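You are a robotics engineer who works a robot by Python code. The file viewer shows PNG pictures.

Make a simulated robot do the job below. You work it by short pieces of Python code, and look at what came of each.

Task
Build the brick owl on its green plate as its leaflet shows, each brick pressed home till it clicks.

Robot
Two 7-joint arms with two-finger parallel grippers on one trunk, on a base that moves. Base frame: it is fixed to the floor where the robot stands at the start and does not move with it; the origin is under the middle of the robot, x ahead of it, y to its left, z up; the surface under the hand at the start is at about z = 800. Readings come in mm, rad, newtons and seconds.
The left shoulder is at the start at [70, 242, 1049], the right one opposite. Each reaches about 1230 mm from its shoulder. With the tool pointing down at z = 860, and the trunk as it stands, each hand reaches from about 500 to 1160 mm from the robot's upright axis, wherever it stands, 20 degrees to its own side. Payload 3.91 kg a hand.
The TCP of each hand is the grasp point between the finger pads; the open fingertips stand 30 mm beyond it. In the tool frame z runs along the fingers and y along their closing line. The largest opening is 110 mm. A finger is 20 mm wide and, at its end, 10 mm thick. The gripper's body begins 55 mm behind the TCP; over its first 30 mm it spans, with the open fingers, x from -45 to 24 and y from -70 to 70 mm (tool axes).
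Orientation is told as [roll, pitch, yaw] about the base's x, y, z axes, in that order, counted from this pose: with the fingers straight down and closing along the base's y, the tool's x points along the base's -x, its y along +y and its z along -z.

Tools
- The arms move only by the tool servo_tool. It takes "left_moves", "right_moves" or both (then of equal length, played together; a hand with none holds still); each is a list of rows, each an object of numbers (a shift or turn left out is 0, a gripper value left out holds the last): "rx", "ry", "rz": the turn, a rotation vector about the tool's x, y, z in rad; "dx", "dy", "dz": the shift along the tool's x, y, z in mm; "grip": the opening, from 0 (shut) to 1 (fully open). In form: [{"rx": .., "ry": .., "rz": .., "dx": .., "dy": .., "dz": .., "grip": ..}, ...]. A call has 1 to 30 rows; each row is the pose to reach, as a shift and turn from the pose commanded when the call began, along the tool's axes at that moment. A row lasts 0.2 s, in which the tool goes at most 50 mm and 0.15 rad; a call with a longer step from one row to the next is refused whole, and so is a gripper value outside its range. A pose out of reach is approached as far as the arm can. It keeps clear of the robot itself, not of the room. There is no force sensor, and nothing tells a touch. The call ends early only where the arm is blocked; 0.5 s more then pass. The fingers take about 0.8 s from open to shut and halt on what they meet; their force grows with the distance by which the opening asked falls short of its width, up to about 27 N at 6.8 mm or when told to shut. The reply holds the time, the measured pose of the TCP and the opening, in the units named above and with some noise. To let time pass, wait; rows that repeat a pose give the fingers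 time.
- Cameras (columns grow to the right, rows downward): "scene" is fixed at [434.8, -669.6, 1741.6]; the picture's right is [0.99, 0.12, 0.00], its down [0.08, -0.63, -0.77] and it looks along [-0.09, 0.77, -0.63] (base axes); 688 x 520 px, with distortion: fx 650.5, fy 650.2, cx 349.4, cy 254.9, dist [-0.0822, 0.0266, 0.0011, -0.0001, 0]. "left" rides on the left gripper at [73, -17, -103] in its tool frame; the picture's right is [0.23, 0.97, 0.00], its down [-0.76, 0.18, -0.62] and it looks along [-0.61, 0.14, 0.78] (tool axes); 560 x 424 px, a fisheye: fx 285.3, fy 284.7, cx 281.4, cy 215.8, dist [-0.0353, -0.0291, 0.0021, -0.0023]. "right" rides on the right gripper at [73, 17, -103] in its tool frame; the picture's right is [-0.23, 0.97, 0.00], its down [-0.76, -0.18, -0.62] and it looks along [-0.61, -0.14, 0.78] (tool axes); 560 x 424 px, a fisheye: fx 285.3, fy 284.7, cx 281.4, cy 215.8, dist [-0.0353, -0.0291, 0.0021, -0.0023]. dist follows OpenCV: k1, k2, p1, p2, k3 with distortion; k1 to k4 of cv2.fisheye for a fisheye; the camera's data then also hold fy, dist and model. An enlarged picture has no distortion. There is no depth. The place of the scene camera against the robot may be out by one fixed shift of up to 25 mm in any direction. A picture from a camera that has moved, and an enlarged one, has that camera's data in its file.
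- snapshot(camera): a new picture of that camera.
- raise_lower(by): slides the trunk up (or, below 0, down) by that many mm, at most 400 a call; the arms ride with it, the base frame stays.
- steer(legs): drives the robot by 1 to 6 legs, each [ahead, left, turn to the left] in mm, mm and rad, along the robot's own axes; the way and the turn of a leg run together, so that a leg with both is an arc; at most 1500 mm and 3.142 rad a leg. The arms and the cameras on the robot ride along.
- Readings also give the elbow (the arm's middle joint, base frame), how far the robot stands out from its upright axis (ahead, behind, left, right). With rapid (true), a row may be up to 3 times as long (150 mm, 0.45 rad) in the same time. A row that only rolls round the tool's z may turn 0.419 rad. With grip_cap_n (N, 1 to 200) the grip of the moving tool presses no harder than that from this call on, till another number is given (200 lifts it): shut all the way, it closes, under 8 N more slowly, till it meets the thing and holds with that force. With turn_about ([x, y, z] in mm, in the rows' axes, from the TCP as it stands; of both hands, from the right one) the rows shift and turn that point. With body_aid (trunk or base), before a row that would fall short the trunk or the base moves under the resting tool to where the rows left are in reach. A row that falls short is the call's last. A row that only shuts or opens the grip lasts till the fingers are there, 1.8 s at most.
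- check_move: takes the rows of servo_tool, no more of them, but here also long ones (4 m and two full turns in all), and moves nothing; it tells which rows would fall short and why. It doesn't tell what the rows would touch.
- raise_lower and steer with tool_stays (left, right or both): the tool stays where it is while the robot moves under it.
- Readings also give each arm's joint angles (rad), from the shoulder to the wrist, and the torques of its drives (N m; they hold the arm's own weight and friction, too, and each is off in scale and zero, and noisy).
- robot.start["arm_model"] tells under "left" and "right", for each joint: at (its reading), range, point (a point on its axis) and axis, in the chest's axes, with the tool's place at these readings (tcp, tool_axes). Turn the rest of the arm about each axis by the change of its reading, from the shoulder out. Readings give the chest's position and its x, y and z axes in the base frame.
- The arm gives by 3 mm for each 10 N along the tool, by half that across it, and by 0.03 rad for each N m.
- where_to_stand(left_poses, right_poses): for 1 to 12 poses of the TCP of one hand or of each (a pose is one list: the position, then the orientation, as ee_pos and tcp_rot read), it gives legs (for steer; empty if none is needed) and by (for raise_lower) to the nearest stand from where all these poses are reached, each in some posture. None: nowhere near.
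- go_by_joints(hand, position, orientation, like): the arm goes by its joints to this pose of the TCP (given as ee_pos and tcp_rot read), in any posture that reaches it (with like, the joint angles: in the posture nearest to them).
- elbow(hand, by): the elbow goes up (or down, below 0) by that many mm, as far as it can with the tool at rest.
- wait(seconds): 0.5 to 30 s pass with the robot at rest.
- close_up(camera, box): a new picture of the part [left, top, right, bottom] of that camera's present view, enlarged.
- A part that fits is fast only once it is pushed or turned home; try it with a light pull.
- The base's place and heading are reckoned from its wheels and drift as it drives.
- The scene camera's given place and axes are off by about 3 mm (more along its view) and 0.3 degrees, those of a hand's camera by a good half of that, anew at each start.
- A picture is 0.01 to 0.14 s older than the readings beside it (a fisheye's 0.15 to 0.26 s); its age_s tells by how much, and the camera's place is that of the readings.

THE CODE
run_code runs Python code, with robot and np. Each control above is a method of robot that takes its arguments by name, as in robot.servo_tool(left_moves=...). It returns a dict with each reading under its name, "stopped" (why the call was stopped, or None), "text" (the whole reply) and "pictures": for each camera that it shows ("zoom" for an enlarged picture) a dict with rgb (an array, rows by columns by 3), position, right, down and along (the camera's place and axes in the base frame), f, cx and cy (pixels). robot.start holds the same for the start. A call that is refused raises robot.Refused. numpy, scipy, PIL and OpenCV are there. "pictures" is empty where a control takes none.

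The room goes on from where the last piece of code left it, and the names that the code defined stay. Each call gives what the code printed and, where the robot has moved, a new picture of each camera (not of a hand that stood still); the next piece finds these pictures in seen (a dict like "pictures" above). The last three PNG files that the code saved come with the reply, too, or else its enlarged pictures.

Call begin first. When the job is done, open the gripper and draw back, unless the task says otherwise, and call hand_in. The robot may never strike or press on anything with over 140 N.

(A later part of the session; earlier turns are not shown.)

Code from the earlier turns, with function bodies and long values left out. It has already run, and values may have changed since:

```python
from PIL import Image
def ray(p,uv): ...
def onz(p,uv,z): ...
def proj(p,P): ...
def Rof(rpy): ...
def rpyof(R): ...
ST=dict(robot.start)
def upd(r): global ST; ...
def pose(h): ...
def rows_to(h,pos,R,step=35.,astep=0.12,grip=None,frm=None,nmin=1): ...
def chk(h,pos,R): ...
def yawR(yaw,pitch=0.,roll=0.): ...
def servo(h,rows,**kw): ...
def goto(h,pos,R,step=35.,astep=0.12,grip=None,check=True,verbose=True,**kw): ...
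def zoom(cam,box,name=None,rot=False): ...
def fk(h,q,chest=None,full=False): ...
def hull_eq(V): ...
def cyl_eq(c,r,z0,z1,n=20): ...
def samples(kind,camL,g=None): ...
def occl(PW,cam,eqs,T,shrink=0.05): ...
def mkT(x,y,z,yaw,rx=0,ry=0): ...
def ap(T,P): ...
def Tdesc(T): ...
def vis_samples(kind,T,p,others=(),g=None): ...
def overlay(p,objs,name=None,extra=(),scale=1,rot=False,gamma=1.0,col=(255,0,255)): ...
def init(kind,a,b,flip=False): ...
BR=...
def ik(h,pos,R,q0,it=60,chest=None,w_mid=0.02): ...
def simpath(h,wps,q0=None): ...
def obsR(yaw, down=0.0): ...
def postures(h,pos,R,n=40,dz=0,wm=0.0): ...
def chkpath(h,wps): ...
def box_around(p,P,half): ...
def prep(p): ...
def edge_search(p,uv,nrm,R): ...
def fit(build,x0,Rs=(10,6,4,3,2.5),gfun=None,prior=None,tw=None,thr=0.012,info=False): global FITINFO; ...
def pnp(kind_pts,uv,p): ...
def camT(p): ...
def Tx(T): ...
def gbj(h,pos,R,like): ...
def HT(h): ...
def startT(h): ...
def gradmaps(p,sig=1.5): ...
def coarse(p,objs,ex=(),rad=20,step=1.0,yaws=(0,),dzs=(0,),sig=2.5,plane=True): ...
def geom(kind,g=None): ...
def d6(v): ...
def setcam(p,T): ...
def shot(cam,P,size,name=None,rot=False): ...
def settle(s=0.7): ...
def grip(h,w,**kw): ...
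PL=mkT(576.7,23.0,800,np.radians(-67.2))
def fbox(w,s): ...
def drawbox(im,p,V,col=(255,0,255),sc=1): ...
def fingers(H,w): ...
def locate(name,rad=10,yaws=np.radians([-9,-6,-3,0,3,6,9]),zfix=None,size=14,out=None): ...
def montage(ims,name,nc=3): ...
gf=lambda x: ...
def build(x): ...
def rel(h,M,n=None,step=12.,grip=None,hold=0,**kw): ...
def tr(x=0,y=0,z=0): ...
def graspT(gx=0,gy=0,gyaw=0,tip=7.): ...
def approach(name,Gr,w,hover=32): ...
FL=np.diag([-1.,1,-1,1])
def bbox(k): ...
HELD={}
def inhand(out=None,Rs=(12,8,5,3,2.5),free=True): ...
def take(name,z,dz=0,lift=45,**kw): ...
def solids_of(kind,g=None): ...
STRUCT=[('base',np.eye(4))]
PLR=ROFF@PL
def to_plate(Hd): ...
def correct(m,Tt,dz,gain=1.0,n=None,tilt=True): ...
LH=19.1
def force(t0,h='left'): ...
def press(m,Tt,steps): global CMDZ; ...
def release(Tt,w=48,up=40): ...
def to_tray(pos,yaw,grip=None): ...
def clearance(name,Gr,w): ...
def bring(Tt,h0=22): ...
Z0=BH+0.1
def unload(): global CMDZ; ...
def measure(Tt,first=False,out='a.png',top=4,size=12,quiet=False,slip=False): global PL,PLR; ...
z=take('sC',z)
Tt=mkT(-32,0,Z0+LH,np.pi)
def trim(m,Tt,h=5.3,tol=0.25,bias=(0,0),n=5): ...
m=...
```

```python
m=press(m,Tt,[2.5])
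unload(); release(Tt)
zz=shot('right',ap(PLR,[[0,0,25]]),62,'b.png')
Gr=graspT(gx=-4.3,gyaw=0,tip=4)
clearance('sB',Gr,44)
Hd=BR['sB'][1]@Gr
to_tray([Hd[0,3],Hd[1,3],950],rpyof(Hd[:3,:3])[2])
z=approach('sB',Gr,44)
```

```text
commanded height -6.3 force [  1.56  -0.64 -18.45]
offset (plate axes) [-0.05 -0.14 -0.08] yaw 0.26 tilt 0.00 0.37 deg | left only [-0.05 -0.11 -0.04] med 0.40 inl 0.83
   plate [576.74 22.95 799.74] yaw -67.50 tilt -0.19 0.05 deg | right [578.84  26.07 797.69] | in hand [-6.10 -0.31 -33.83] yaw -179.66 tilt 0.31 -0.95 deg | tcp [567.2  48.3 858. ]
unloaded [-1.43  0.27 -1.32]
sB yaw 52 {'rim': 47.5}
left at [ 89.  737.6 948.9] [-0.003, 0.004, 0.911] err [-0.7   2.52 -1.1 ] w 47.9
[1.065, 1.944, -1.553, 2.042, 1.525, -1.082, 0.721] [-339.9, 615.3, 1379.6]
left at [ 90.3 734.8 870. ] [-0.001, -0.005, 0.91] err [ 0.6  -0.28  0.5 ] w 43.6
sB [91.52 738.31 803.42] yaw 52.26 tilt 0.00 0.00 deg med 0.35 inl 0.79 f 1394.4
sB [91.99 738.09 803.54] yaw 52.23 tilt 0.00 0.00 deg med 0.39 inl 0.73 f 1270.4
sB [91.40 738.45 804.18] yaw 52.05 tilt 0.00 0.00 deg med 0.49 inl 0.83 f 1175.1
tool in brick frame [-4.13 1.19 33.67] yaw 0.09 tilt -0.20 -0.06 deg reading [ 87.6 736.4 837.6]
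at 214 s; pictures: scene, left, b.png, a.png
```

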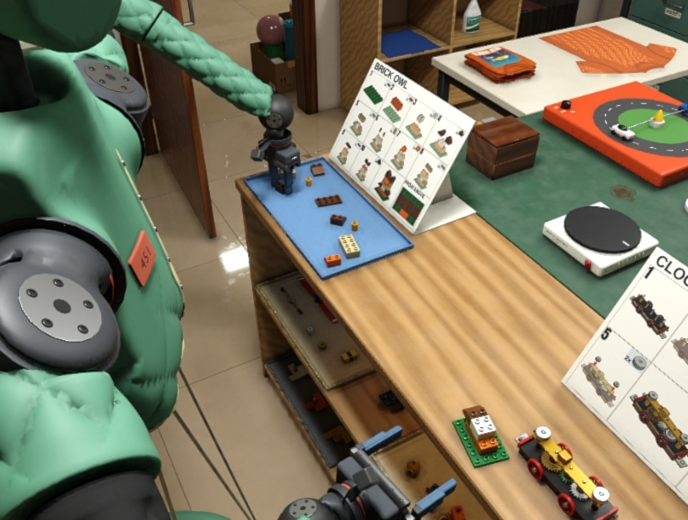

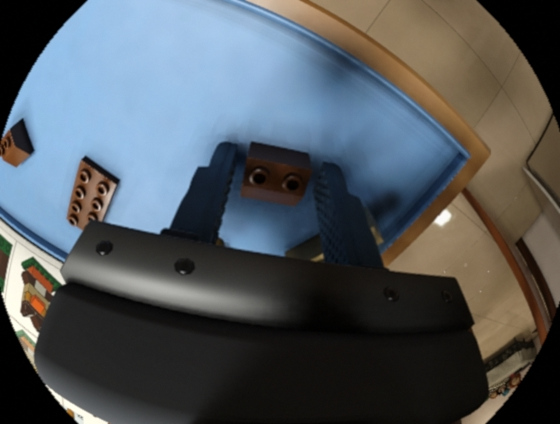

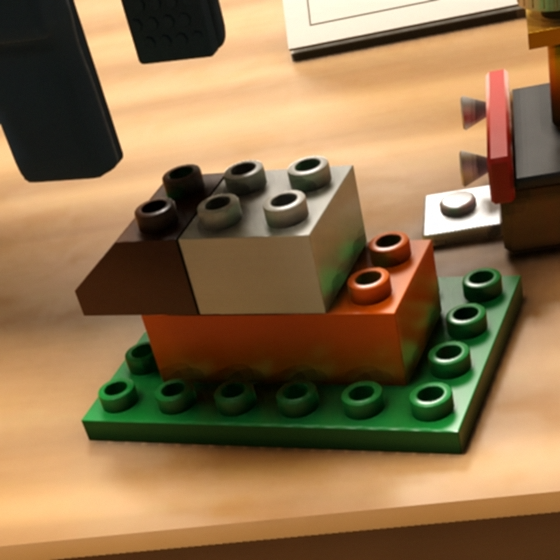

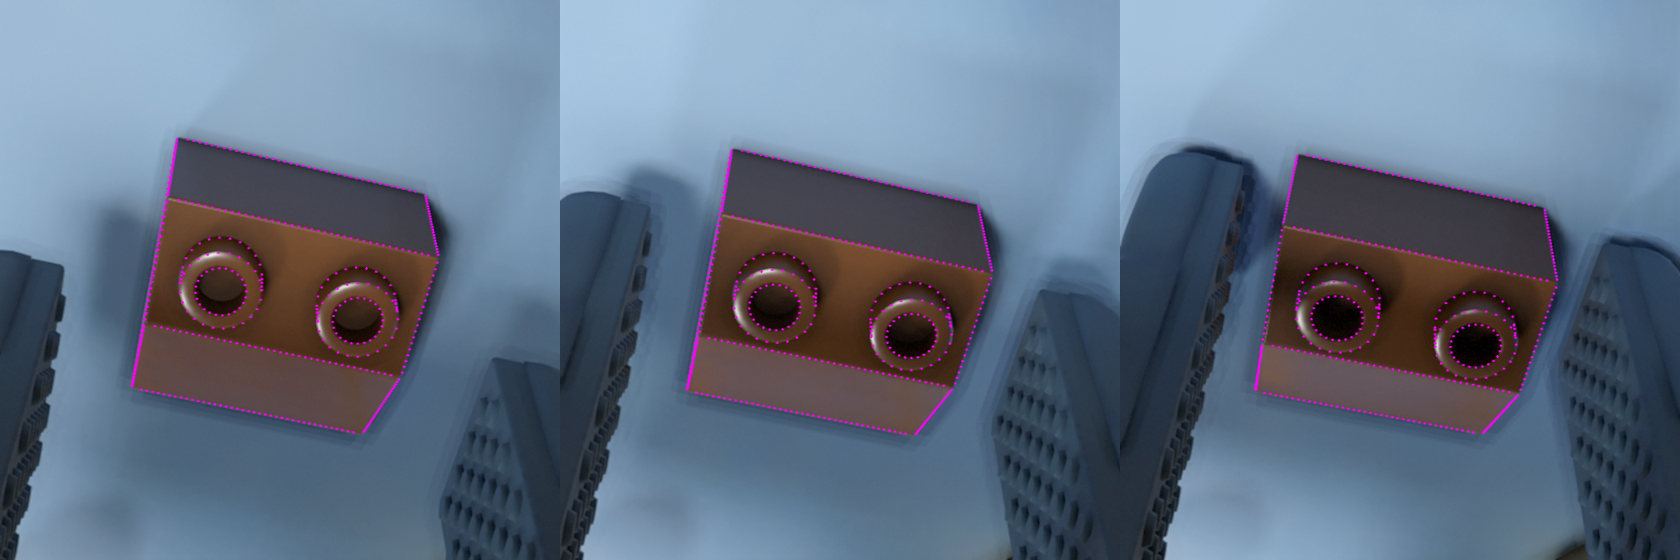

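```python
def take(name,z,dz=0,lift=45,**kw):
    k,T=BR[name]; Th=np.linalg.inv(z['H'])@T; Th[1,3]=0; HELD.update(name=name,kind=k,T=Th)
    if dz: rel('left',tr(0,0,-dz)); HELD['T']=tr(0,0,dz)@HELD['T']
    servo('left',[dict(grip=0.0)],**kw); settle(0.5); print('closed',ST['left_grip_width'])
    rel('left',tr(0,0,-lift),step=10); settle()
    BR.pop(name); return inhand('c.png')
z=take('sB',z)
Tt=mkT(32,0,Z0+LH,0)
m=bring(tr(1.5,0,0)@Tt,h0=30)
correct(m,tr(1.5,0,0)@Tt,24); m=measure(Tt)
```

```text
closed 30.8
in hand [3.91 0.02 -32.65] yaw 0.27 tilt 0.44 -0.20 deg med 0.25 inl 0.82 w 30.8
[1.314, 0.429, -1.531, 1.967, 1.335, -1.604, 0.047] [359.6, 490.7, 1170.5]
left at [586.6  -5.2 887.9] [-0.018, 0.001, -1.188] err [-2.02 -0.85  0.27] w 30.8
offset (plate axes) [1.66 -2.28 30.20] yaw -0.41 tilt -0.63 0.07 deg | left only [ 1.85 -2.19 29.8 ] med 0.42 inl 0.84
   plate [576.21 23.10 799.84] yaw -67.37 tilt -0.11 -0.11 deg | right [578.76  26.34 798.49] | in hand [3.72 -0.10 -32.38] yaw 0.31 tilt 0.32 -0.09 deg | tcp [586.9  -5.3 888.1]
offset (plate axes) [0.96 0.33 24.14] yaw 0.01 tilt -0.03 -0.02 deg | left only [ 0.97  0.39 23.98] med 0.43 inl 0.84
   plate [577.85 23.07 799.48] yaw -67.43 tilt -0.06 -0.01 deg | right [579.    26.61 798.45] | in hand [3.71 -0.20 -32.36] yaw 0.33 tilt 0.17 -0.03 deg | tcp [589.8  -2.4 881.2]
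at 230 s; pictures: scene, left, c.png, a.png
```

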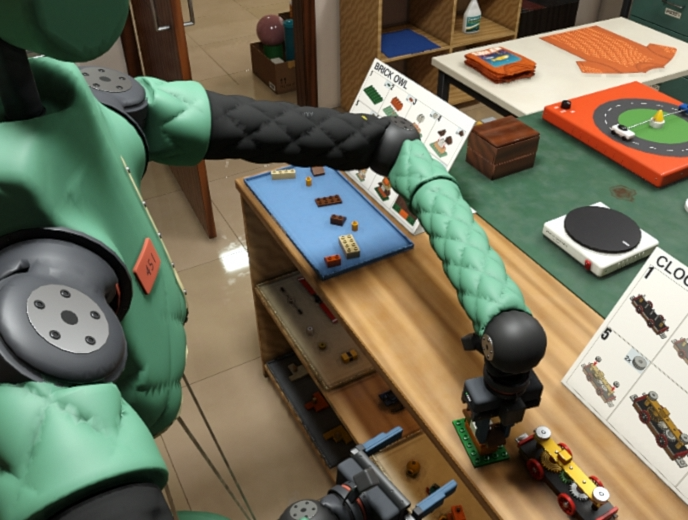

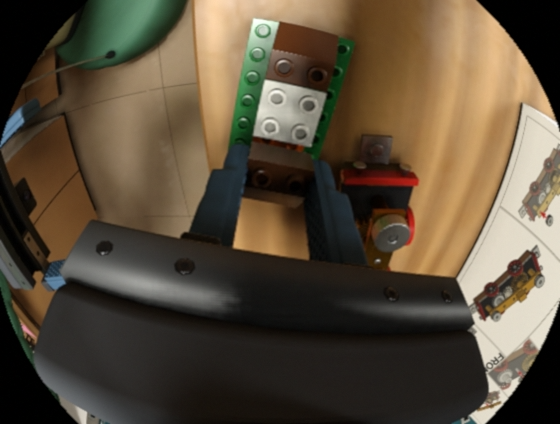

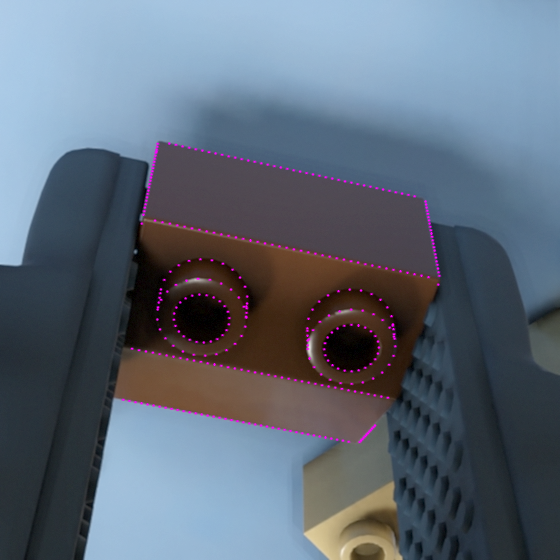

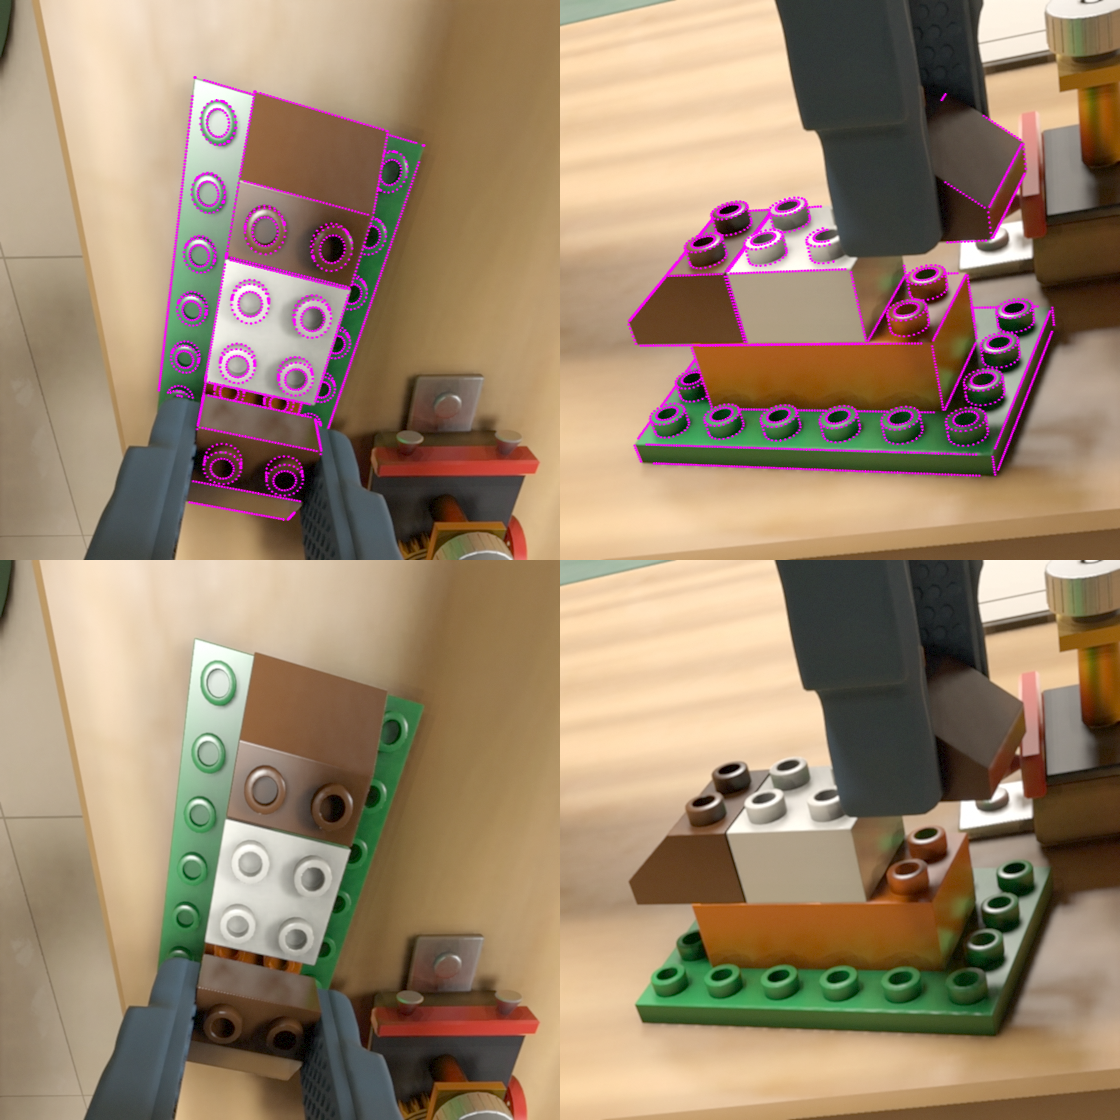

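```python
correct(m,tr(1.5,0,0)@Tt,9); m=measure(Tt)
correct(m,tr(0.3,0,0)@Tt,6); m=measure(Tt)
m=trim(m,Tt,bias=(0.1,0),tol=0.35)
CMDZ=m['Ew'][2,3]; TQ0=np.array(ST['left_joint torques'])
if np.abs(m['Ew'][:2,3]).max()<0.5: m=press(m,Tt,[3,3,3,2])
```

```text
offset (plate axes) [1.47 -0.03 8.93] yaw -0.11 tilt -0.03 -0.08 deg | left only [ 1.42 -0.03  8.77] med 0.45 inl 0.82
   plate [577.15 23.36 799.90] yaw -67.44 tilt -0.04 0.09 deg | right [578.94  26.48 798.52] | in hand [3.76 -0.21 -32.37] yaw 0.25 tilt 0.14 -0.05 deg | tcp [589.1  -3.4 864.9]
offset (plate axes) [0.55 0.08 5.80] yaw -0.15 tilt -0.07 -0.08 deg | left only [0.56 0.04 5.64] med 0.45 inl 0.83
   plate [576.72 22.57 800.11] yaw -67.37 tilt -0.06 0.06 deg | right [578.94  26.44 798.5 ] | in hand [3.74 -0.20 -32.35] yaw 0.21 tilt 0.11 -0.04 deg | tcp [587.6  -3.2 863.1]
offset (plate axes) [0.56 0.07 5.85] yaw -0.18 tilt -0.07 -0.09 deg | left only [0.57 0.01 5.71] med 0.46 inl 0.82
offset (plate axes) [-0.15 -0.12 5.03] yaw 0.30 tilt -0.24 0.02 deg | left only [-0.11 -0.14  4.91] med 0.43 inl 0.82
commanded height 2.0 force [ 0.53 -0.68 -2.92]
offset (plate axes) [0.02 0.11 3.20] yaw 0.19 tilt -0.20 -0.17 deg | left only [0.01 0.04 3.23] med 0.44 inl 0.83
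   plate [576.55 22.30 800.23] yaw -67.24 tilt -0.04 0.03 deg | right [579.03  26.52 798.38] | in hand [3.70 -0.15 -32.37] yaw 0.15 tilt 0.03 -0.26 deg | tcp [588.3  -3.3 860.6]
commanded height -1.0 force [ 0.12  0.24 -4.94]
offset (plate axes) [0.00 0.12 1.21] yaw 0.15 tilt -0.28 -0.32 deg | left only [-0.01  0.04  1.17] med 0.42 inl 0.84
   plate [576.84 22.52 800.76] yaw -67.26 tilt -0.09 0.05 deg | right [578.81  26.17 798.49] | in hand [3.69 -0.11 -32.36] yaw 0.15 tilt 0.02 -0.34 deg | tcp [588.5  -2.6 858.9]
commanded height -4.0 force [  0.3   -0.58 -10.01]
offset (plate axes) [0.05 0.12 0.01] yaw 0.21 tilt -0.28 -0.34 deg | left only [0.03 0.09 0.1 ] med 0.43 inl 0.82
   plate [576.31 21.95 800.35] yaw -67.22 tilt -0.06 0.04 deg | right [579.08  26.05 798.46] | in hand [3.70 -0.11 -32.43] yaw 0.19 tilt -0.03 -0.46 deg | tcp [587.1  -2.8 857.3]
commanded height -6.0 force [  0.73  -1.16 -15.22]
offset (plate axes) [0.06 0.10 -0.02] yaw 0.24 tilt -0.31 -0.39 deg | left only [ 0.01  0.08 -0.04] med 0.44 inl 0.82
   plate [576.29 21.99 800.31] yaw -67.21 tilt -0.06 0.08 deg | right [578.91  25.83 798.48] | in hand [3.73 -0.13 -32.40] yaw 0.23 tilt -0.06 -0.54 deg | tcp [587.1  -2.8 857.2]
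at 241 s; pictures: scene, left, a.png
```

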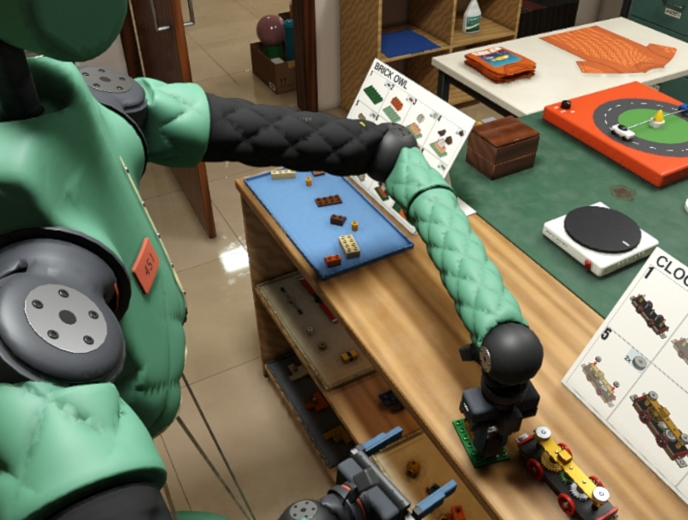

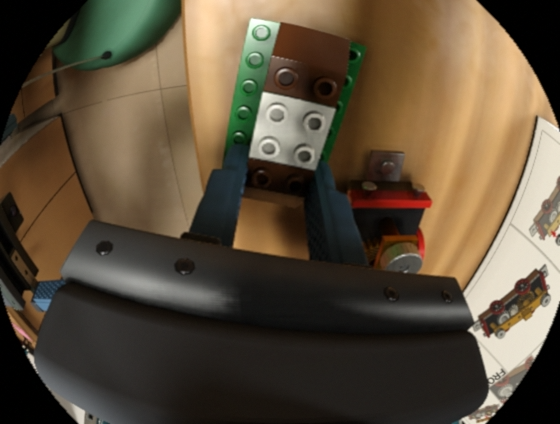

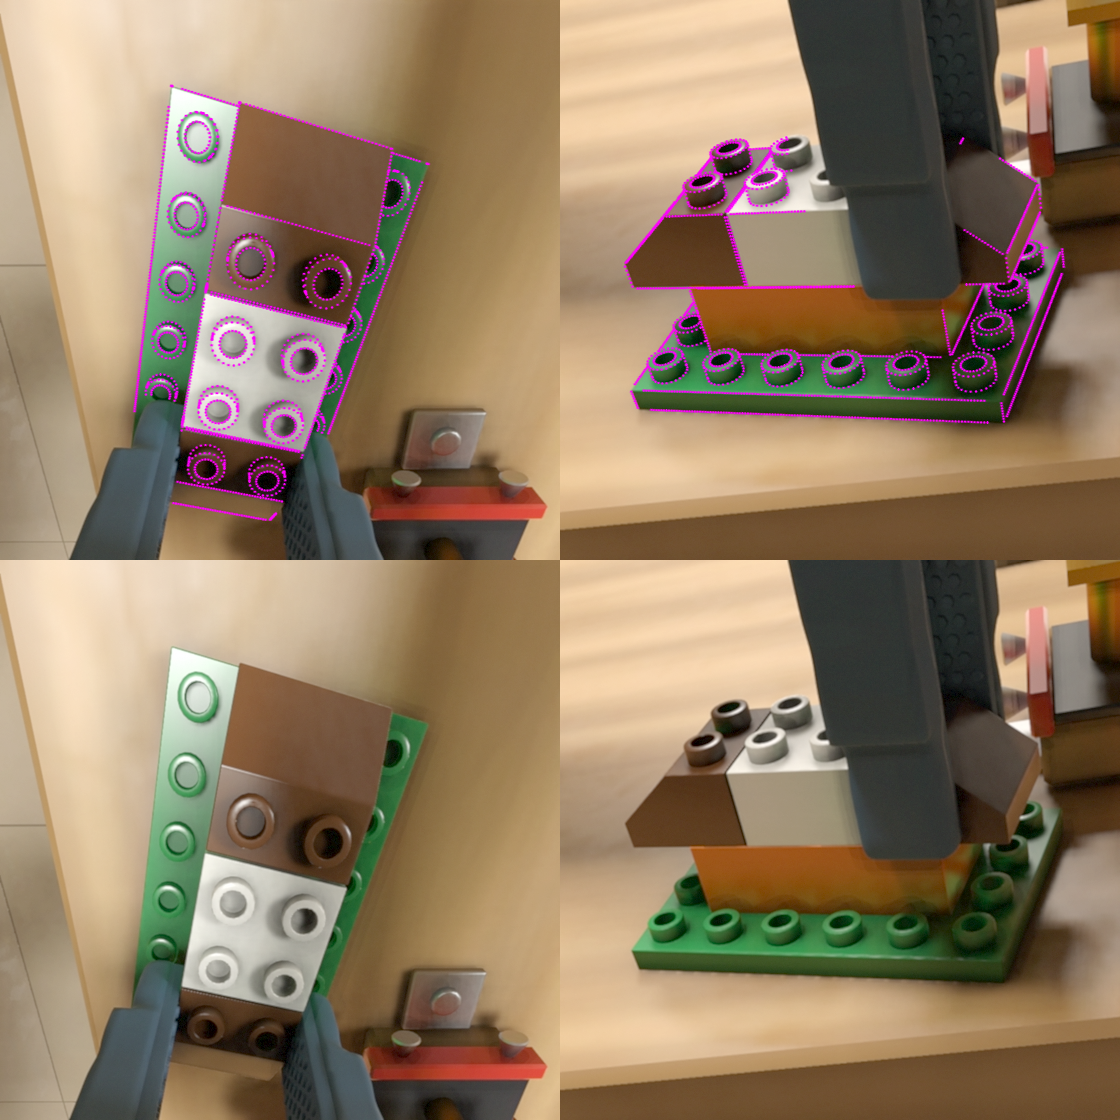

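```python
unload(); release(Tt)
zz=shot('right',ap(PLR,[[0,0,25]]),62,'b.png')
Gr=graspT(gx=0,gyaw=0,tip=5.5)
Hd=BR['t24'][1]@Gr
to_tray([Hd[0,3]-10,Hd[1,3],930],rpyof(Hd[:3,:3])[2])
ZZ={n:locate(n,rad=6) for n in('os',)}
clearance('t24',Gr,44)
z=approach('t24',Gr,44)
```

```text
unloaded [-0.91  0.82 -1.83]
left at [284.1 509.9 929.1] [0.001, 0.002, -1.135] err [ 1.21  0.53 -0.9 ] w 47.9
[1.112, 1.531, -1.518, 2.271, 1.279, -1.274, -0.651] [-158.9, 693.6, 1275.7]
os [261.14 460.49 803.45] yaw 115.15 tilt 0.00 0.00 deg med 0.20 inl 0.96 f 1740.9
t24 yaw -65 {'rim': 45.2, 'os': 5.3}
left at [292.2 508.8 872.5] [-0.002, 0.001, -1.142] err [-0.69 -0.57  1.5 ] w 43.5
t24 [292.05 510.00 804.83] yaw -65.07 tilt 0.00 0.00 deg med 0.37 inl 0.85 f 933.1
t24 [292.38 509.90 803.85] yaw -65.08 tilt 0.00 0.00 deg med 0.37 inl 0.86 f 853.4
t24 [291.61 509.95 803.37] yaw -65.07 tilt 0.00 0.00 deg med 0.40 inl 0.87 f 817.4
tool in brick frame [-0.34 -0.22 35.49] yaw 0.06 tilt 0.20 -0.24 deg reading [291.1 511.1 838.7]
at 257 s; pictures: scene, left, b.png, a.png
```

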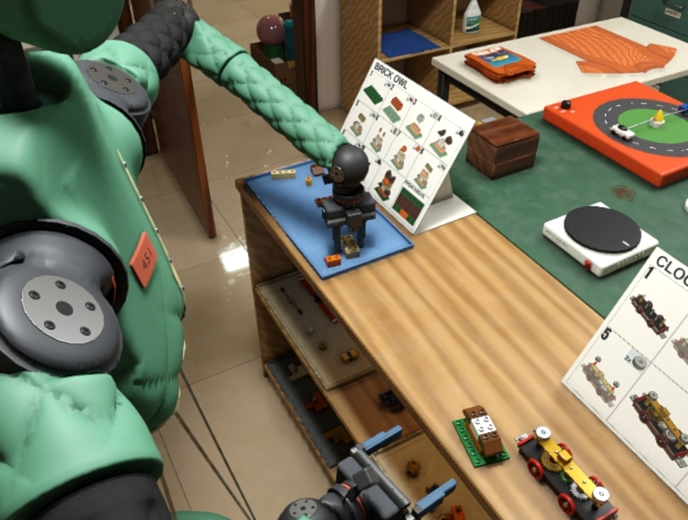

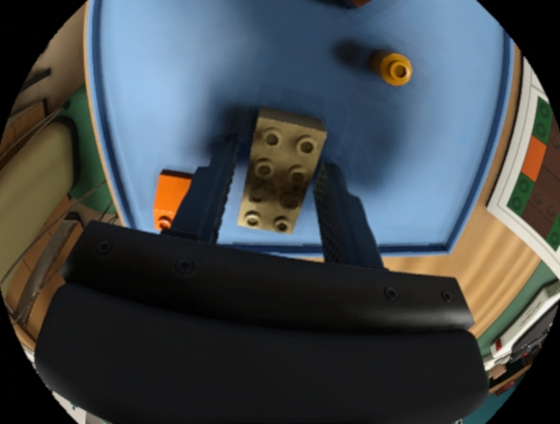

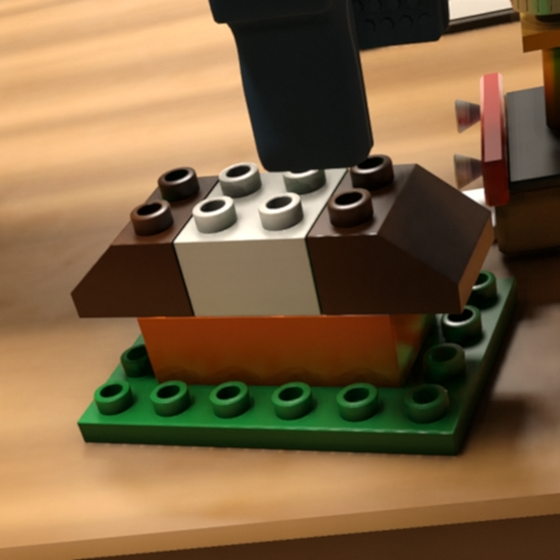

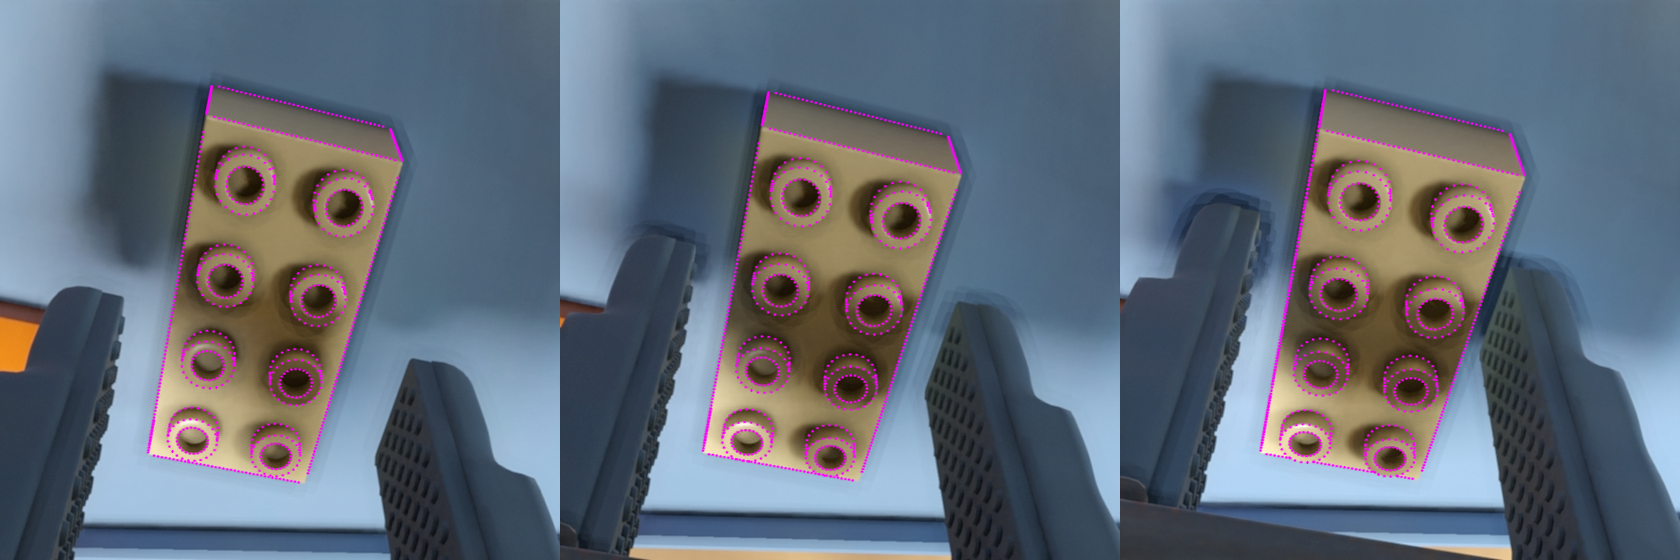

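```python
z=take('t24',z)
Tt=mkT(0,0,Z0+2*LH,0)
m=bring(Tt,h0=20)
correct(m,Tt,8); m=measure(Tt)
m=trim(m,Tt,tol=0.35)
```

```text
closed 30.8
in hand [0.20 -0.14 -34.42] yaw 0.26 tilt 0.44 0.28 deg med 0.36 inl 0.84 w 30.8
[1.222, 0.482, -1.435, 2.004, 1.276, -1.665, 0.01] [331.2, 509.3, 1138.2]
left at [575.2  22.7 900. ] [-0.008, -0.001, -1.182] err [-1.47  0.3   0.92] w 30.8
offset (plate axes) [0.02 -2.01 20.60] yaw -0.10 tilt 0.10 0.37 deg | left only [-0.04 -2.07 20.92] med 0.39 inl 0.81
   plate [576.92 22.98 800.38] yaw -67.28 tilt -0.04 -0.15 deg | right [580.17  26.78 799.2 ] | in hand [0.16 -0.12 -34.48] yaw 0.34 tilt 0.49 0.33 deg | tcp [575.   22.8 899.8]
offset (plate axes) [-0.11 -0.30 8.01] yaw -0.12 tilt 0.06 -0.08 deg | left only [-0.2  -0.36  8.1 ] med 0.40 inl 0.82
   plate [577.17 22.62 799.79] yaw -67.20 tilt -0.07 -0.16 deg | right [580.01  26.61 799.22] | in hand [0.19 -0.07 -34.51] yaw 0.38 tilt 0.60 0.30 deg | tcp [576.8  24.  886.1]
offset (plate axes) [0.58 -0.29 5.54] yaw -0.06 tilt 0.14 -0.08 deg | left only [ 0.41 -0.26  6.18] med 0.40 inl 0.82
offset (plate axes) [0.57 -0.29 5.56] yaw -0.07 tilt 0.17 -0.08 deg | left only [ 0.4  -0.25  6.15] med 0.41 inl 0.82
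offset (plate axes) [-0.64 0.19 5.08] yaw 0.44 tilt 0.16 -0.01 deg | left only [-0.77  0.18  5.48] med 0.41 inl 0.83
offset (plate axes) [-0.19 0.27 5.19] yaw -0.10 tilt 0.09 0.04 deg | left only [-0.24  0.27  5.39] med 0.40 inl 0.84
at 275 s; pictures: scene, left, c.png, a.png
```

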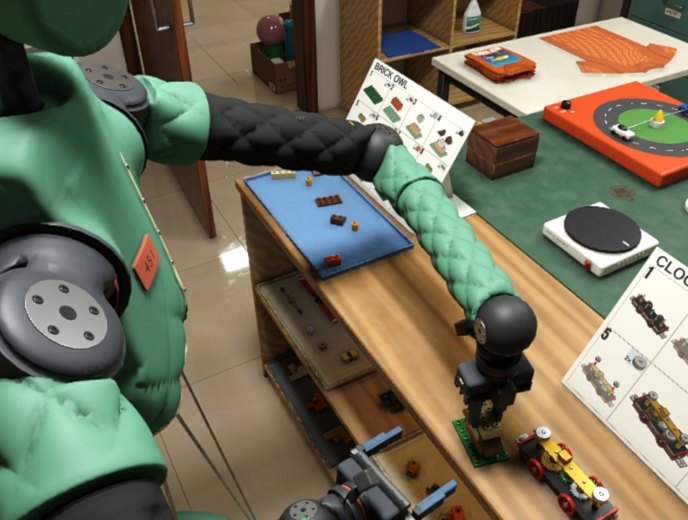

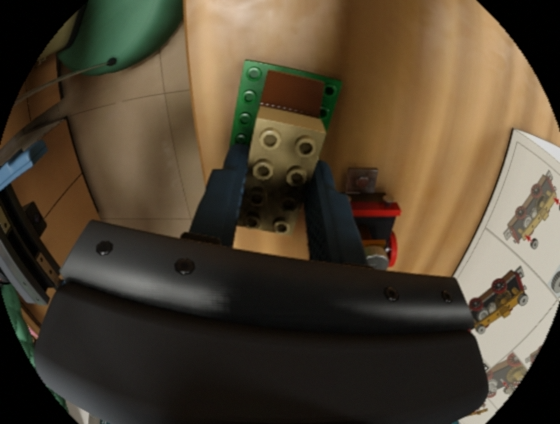

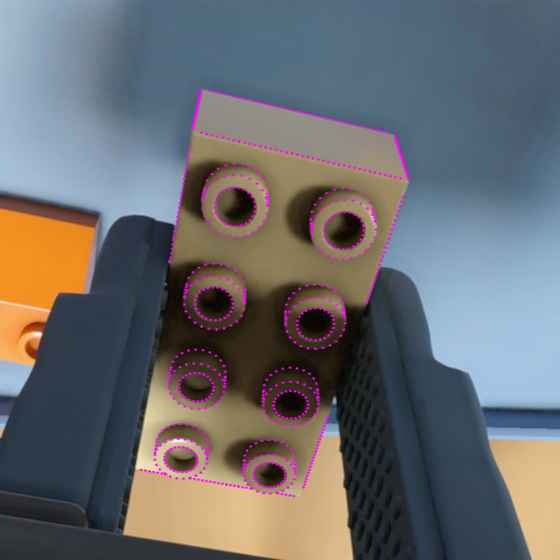

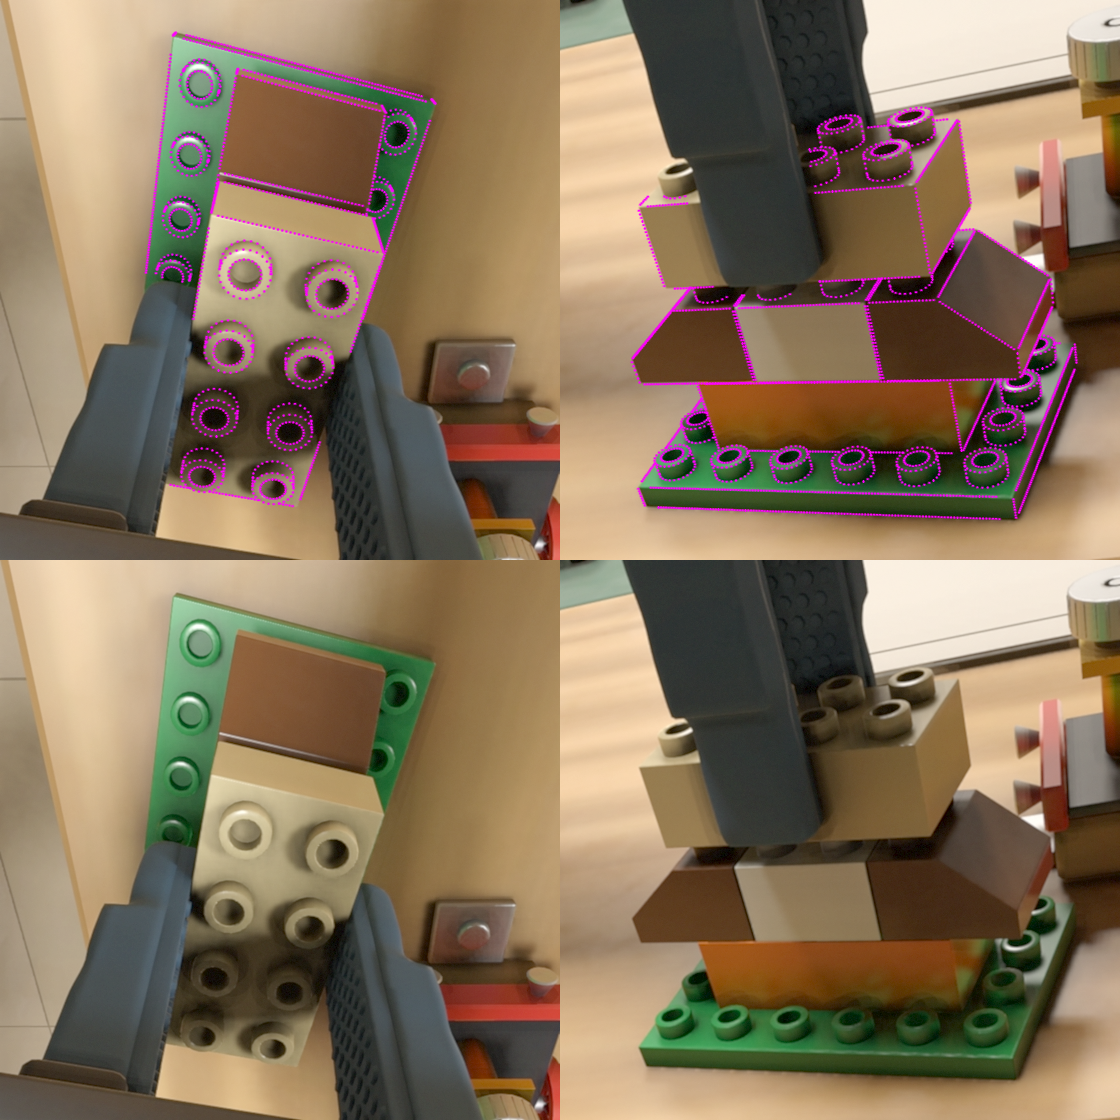

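```python
CMDZ=m['Ew'][2,3]; TQ0=np.array(ST['left_joint torques'])
m=press(m,Tt,[3,3,3,3,3])
```

```text
commanded height 2.2 force [ 0.62  0.55 -3.72]
offset (plate axes) [0.02 -0.01 3.69] yaw 0.15 tilt 0.08 -0.07 deg | left only [-0.05  0.07  4.02] med 0.40 inl 0.83
   plate [577.75 23.40 800.29] yaw -67.47 tilt -0.09 -0.04 deg | right [580.4   27.43 799.06] | in hand [0.20 -0.05 -34.51] yaw 0.38 tilt 0.68 0.27 deg | tcp [577.1  24.7 881.4]
commanded height -0.8 force [  1.12  -0.31 -12.17]
offset (plate axes) [0.03 0.01 3.30] yaw 0.13 tilt 0.09 -0.12 deg | left only [-0.06  0.05  3.65] med 0.37 inl 0.84
   plate [577.85 23.20 800.28] yaw -67.46 tilt -0.10 0.02 deg | right [580.26  26.95 799.24] | in hand [0.23 -0.04 -34.56] yaw 0.38 tilt 0.68 0.27 deg | tcp [577.2  24.5 881. ]
commanded height -3.8 force [  2.64  -4.15 -20.52]
offset (plate axes) [0.06 0.03 2.98] yaw 0.16 tilt 0.10 0.00 deg | left only [-0.03  0.05  3.29] med 0.38 inl 0.83
   plate [576.79 23.14 800.20] yaw -67.49 tilt -0.10 -0.04 deg | right [580.47  27.14 799.09] | in hand [0.24 -0.03 -34.57] yaw 0.38 tilt 0.67 0.28 deg | tcp [575.9  24.5 881.3]
commanded height -6.8 force [  1.46  -3.57 -18.67]
offset (plate axes) [0.05 0.08 0.19] yaw 0.16 tilt -0.01 0.04 deg | left only [-0.03  0.1   0.48] med 0.40 inl 0.82
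   plate [577.87 22.50 800.58] yaw -67.54 tilt -0.11 -0.03 deg | right [580.67  26.93 799.04] | in hand [0.24 -0.03 -34.60] yaw 0.34 tilt 0.60 0.29 deg | tcp [576.9  24.4 879.4]
commanded height -9.8 force [  2.33  -2.17 -26.41]
offset (plate axes) [0.05 0.11 0.18] yaw 0.18 tilt -0.05 0.01 deg | left only [-0.04  0.13  0.42] med 0.41 inl 0.83
   plate [577.88 22.42 800.61] yaw -67.57 tilt -0.11 -0.08 deg | right [580.75  26.95 799.01] | in hand [0.25 -0.05 -34.58] yaw 0.32 tilt 0.54 0.30 deg | tcp [576.9  24.4 879.4]
at 282 s; pictures: scene, left, a.png
```

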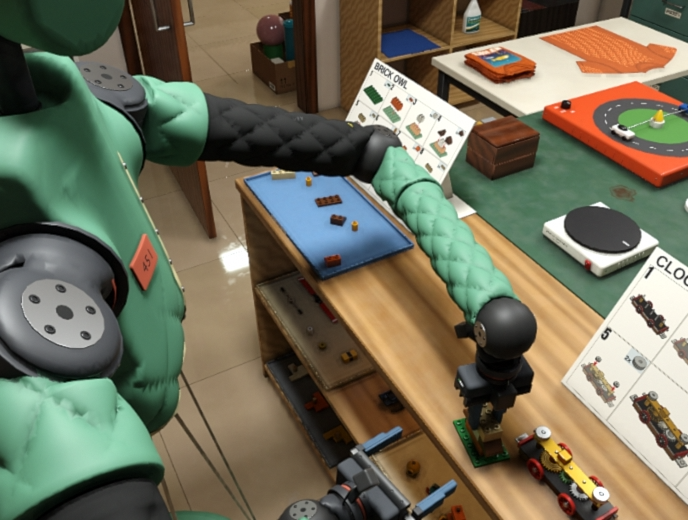

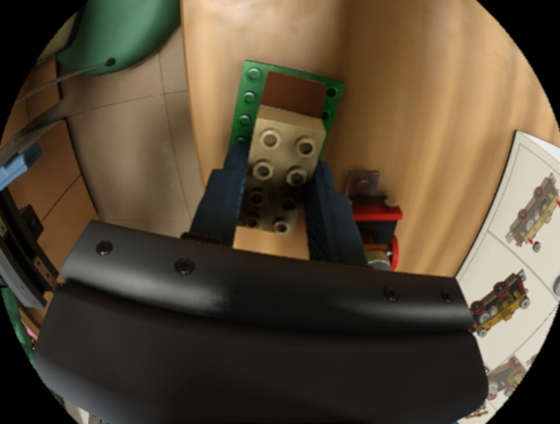

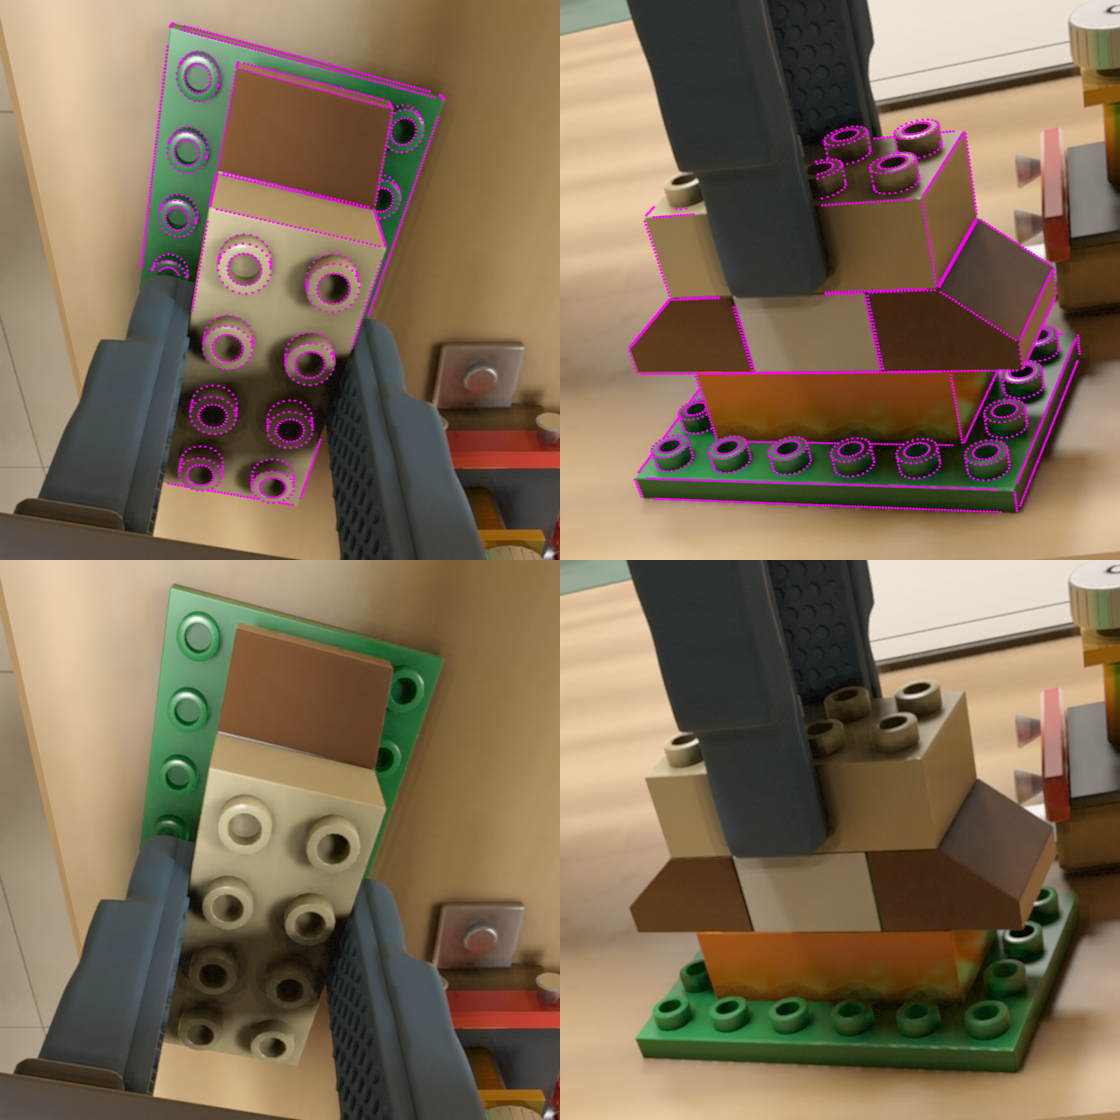

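```python
unload(); release(tr(0,0,0.1)@Tt)
zz=shot('right',ap(PLR,[[0,0,35]]),62,'b.png')
Gr=graspT(gx=0,gyaw=np.radians(-35),tip=7.5)
Hd=BR['y2'][1]@Gr
clearance('y2',Gr,30)
to_tray([Hd[0,3],Hd[1,3],930],rpyof(Hd[:3,:3])[2])
z=approach('y2',Gr,30)
zy=shot('left',ap(BR['y2'][1],[[0,0,11]]),20)
Image.fromarray(np.hstack([overlay(zy,[],gamma=0.7),overlay(zy,[tuple(BR['y2'])],gamma=0.7)])).save('c.png')
```

```text
unloaded [ 0.28  0.24 -1.39]
y2 yaw -35 {'rim': 52.8}
left at [296.  590.3 931.3] [0.003, 0.01, -0.613] err [-1.72 -0.4   1.3 ] w 47.9
[0.963, 1.555, -1.333, 2.126, 1.353, -1.269, -0.307] [-171.2, 693.9, 1283.1]
left at [298.8 590.5 872.4] [-0.001, -0.004, -0.612] err [ 1.08 -0.2  -0.6 ] w 29.7
y2 [296.57 588.33 801.64] yaw 0.00 tilt 0.00 0.00 deg med 0.78 inl 0.64 f 1651.7
y2 [296.11 589.44 802.28] yaw 0.00 tilt 0.00 0.00 deg med 0.90 inl 0.53 f 1558.1
y2 [296.17 588.76 803.66] yaw 0.00 tilt 0.00 0.00 deg med 0.74 inl 0.57 f 1410.1
tool in brick frame [1.31 -0.57 37.62] yaw -35.09 tilt 0.11 0.16 deg reading [297.4 588.1 841.6]
at 299 s; pictures: scene, left, b.png, a.png, c.png
```

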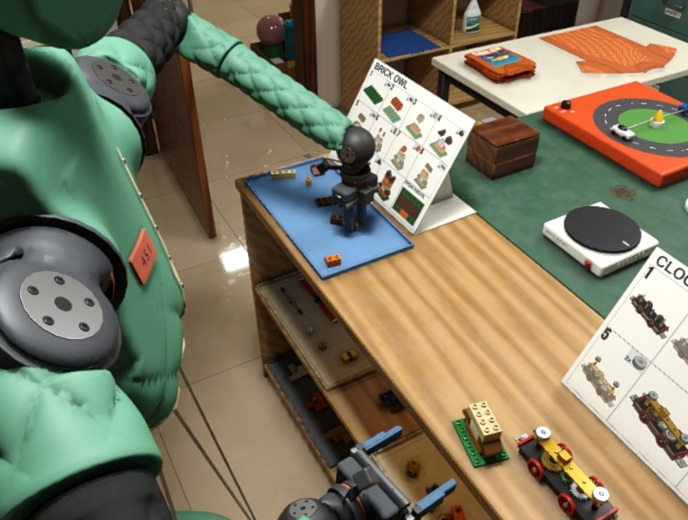

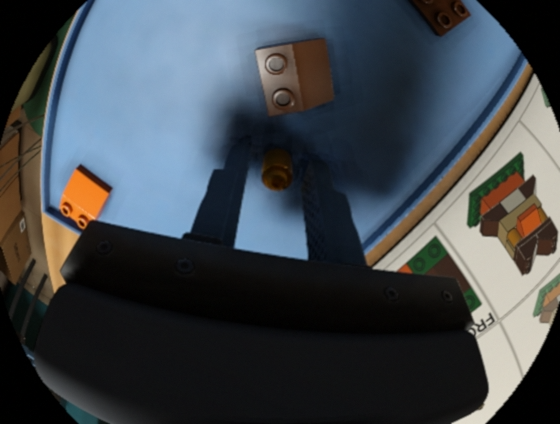

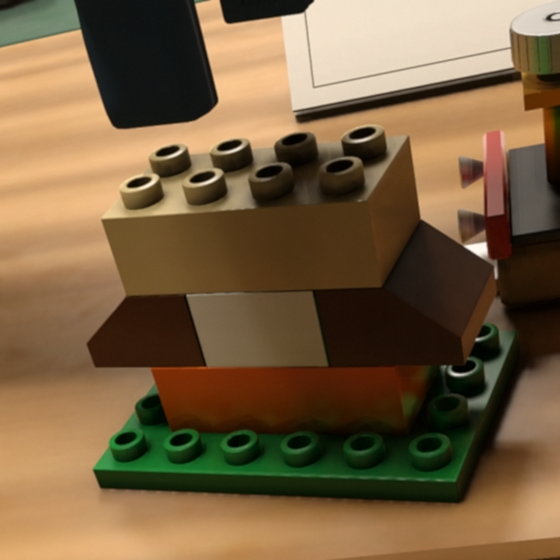

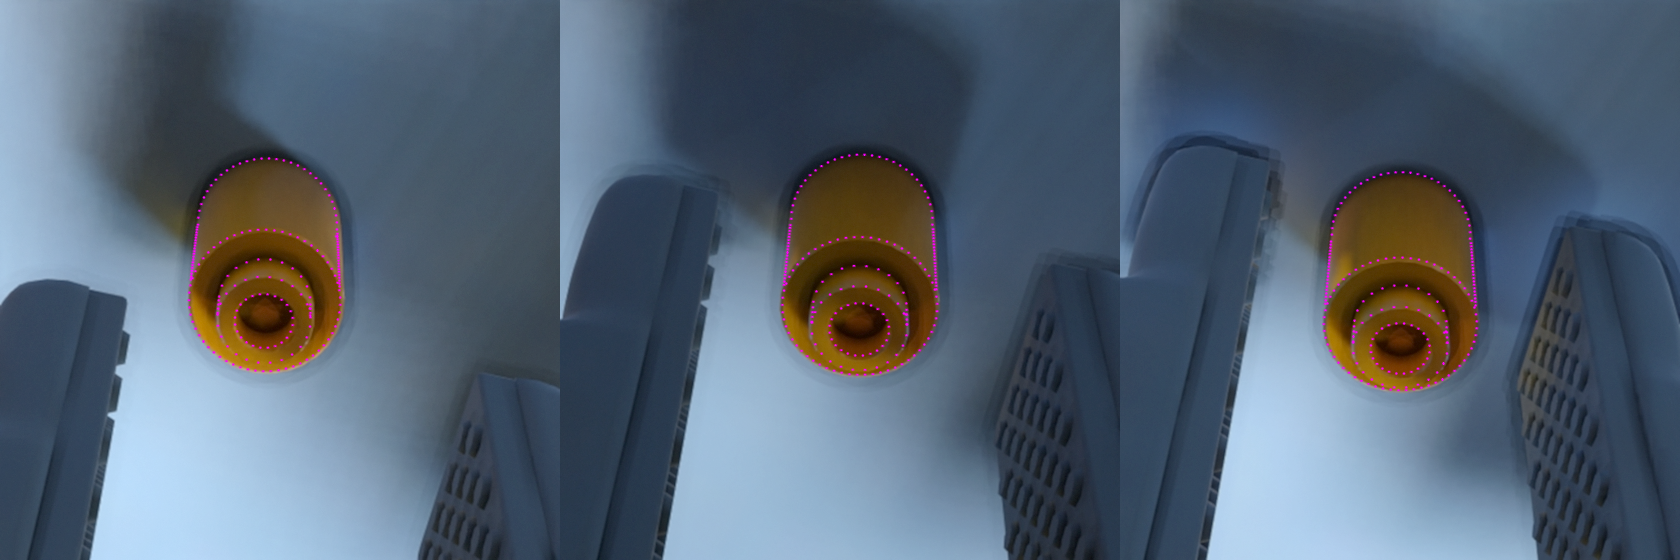

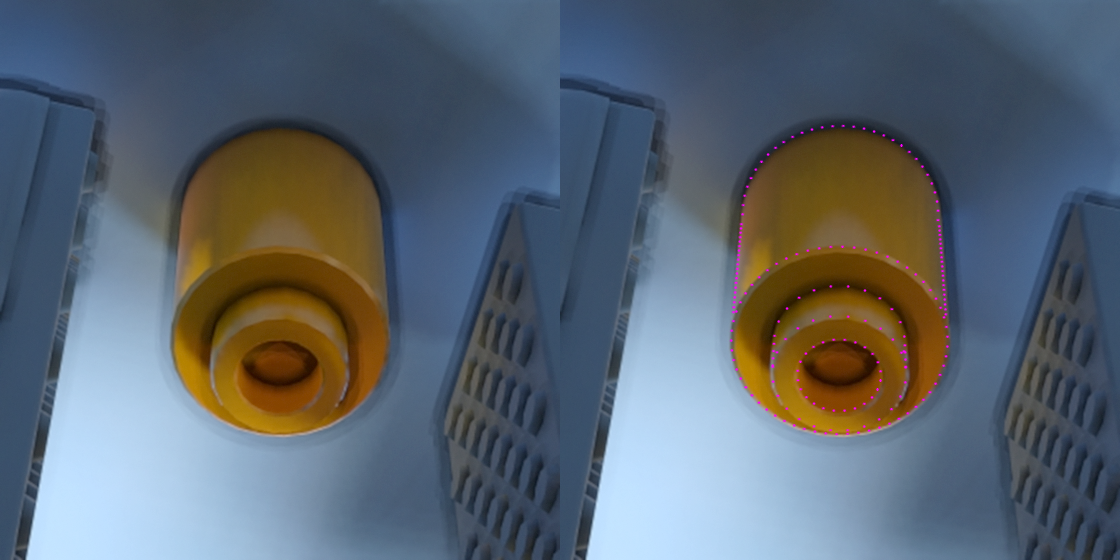

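```python
_geom1=geom
def geom(kind,g=None):
    m=_geom1(kind,g)
    if kind=='round':
        m['circ']=[(c,r+(0.08 if t in('so','sb') else 0),z+{'bot':0.3,'body':-0.15}.get(t,0),t) for c,r,z,t in m['circ']]
    return m
def recentre(name,Gr,z):
    rel('left',np.linalg.inv(z['H'])@BR[name][1]@Gr); settle()
    z=locate(name,rad=2,yaws=(0,))
    print('tool in brick frame',Tdesc(np.linalg.inv(BR[name][1])@z['H']@FL)); return z
z=recentre('y2',Gr,z)
BR['y2'][1]=BR['y2'][1]@mkT(0,0,0,rpyof(z['H'][:3,:3])[2])
z=take('y2',z)
Z3=Z0+3*LH+0.2
Tt=mkT(24,-8,Z3,0)
m=bring(Tt,h0=18)
```

```text
y2 [295.65 589.32 804.62] yaw 0.00 tilt 0.00 0.00 deg med 0.77 inl 0.63 f 1396.2
tool in brick frame [0.19 0.08 36.19] yaw -35.05 tilt 0.05 0.16 deg
closed 14.0
in hand [0.24 -0.17 -35.53] yaw 0.00 tilt 0.02 -0.41 deg med 0.39 inl 0.79 w 14.0
[1.166, 0.422, -1.389, 1.979, 1.232, -1.721, 0.014] [343.3, 483.7, 1113.0]
left at [578.8  -0.8 917.6] [-0.004, 0.013, -1.18] err [-1.17  1.72 -0.24] w 14.0
offset (plate axes) [0.17 0.48 18.06] yaw -0.14 tilt 0.05 0.37 deg | left only [-0.2   0.52 18.73] med 0.41 inl 0.82
   plate [576.21 23.38 800.10] yaw -67.54 tilt -0.27 -0.03 deg | right [578.61  27.54 799.24] | in hand [0.59 -0.18 -36.08] yaw 0.00 tilt 0.03 -0.36 deg | tcp [578.9  -1.1 917.7]
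at 312 s; pictures: scene, left, c.png, a.png
```

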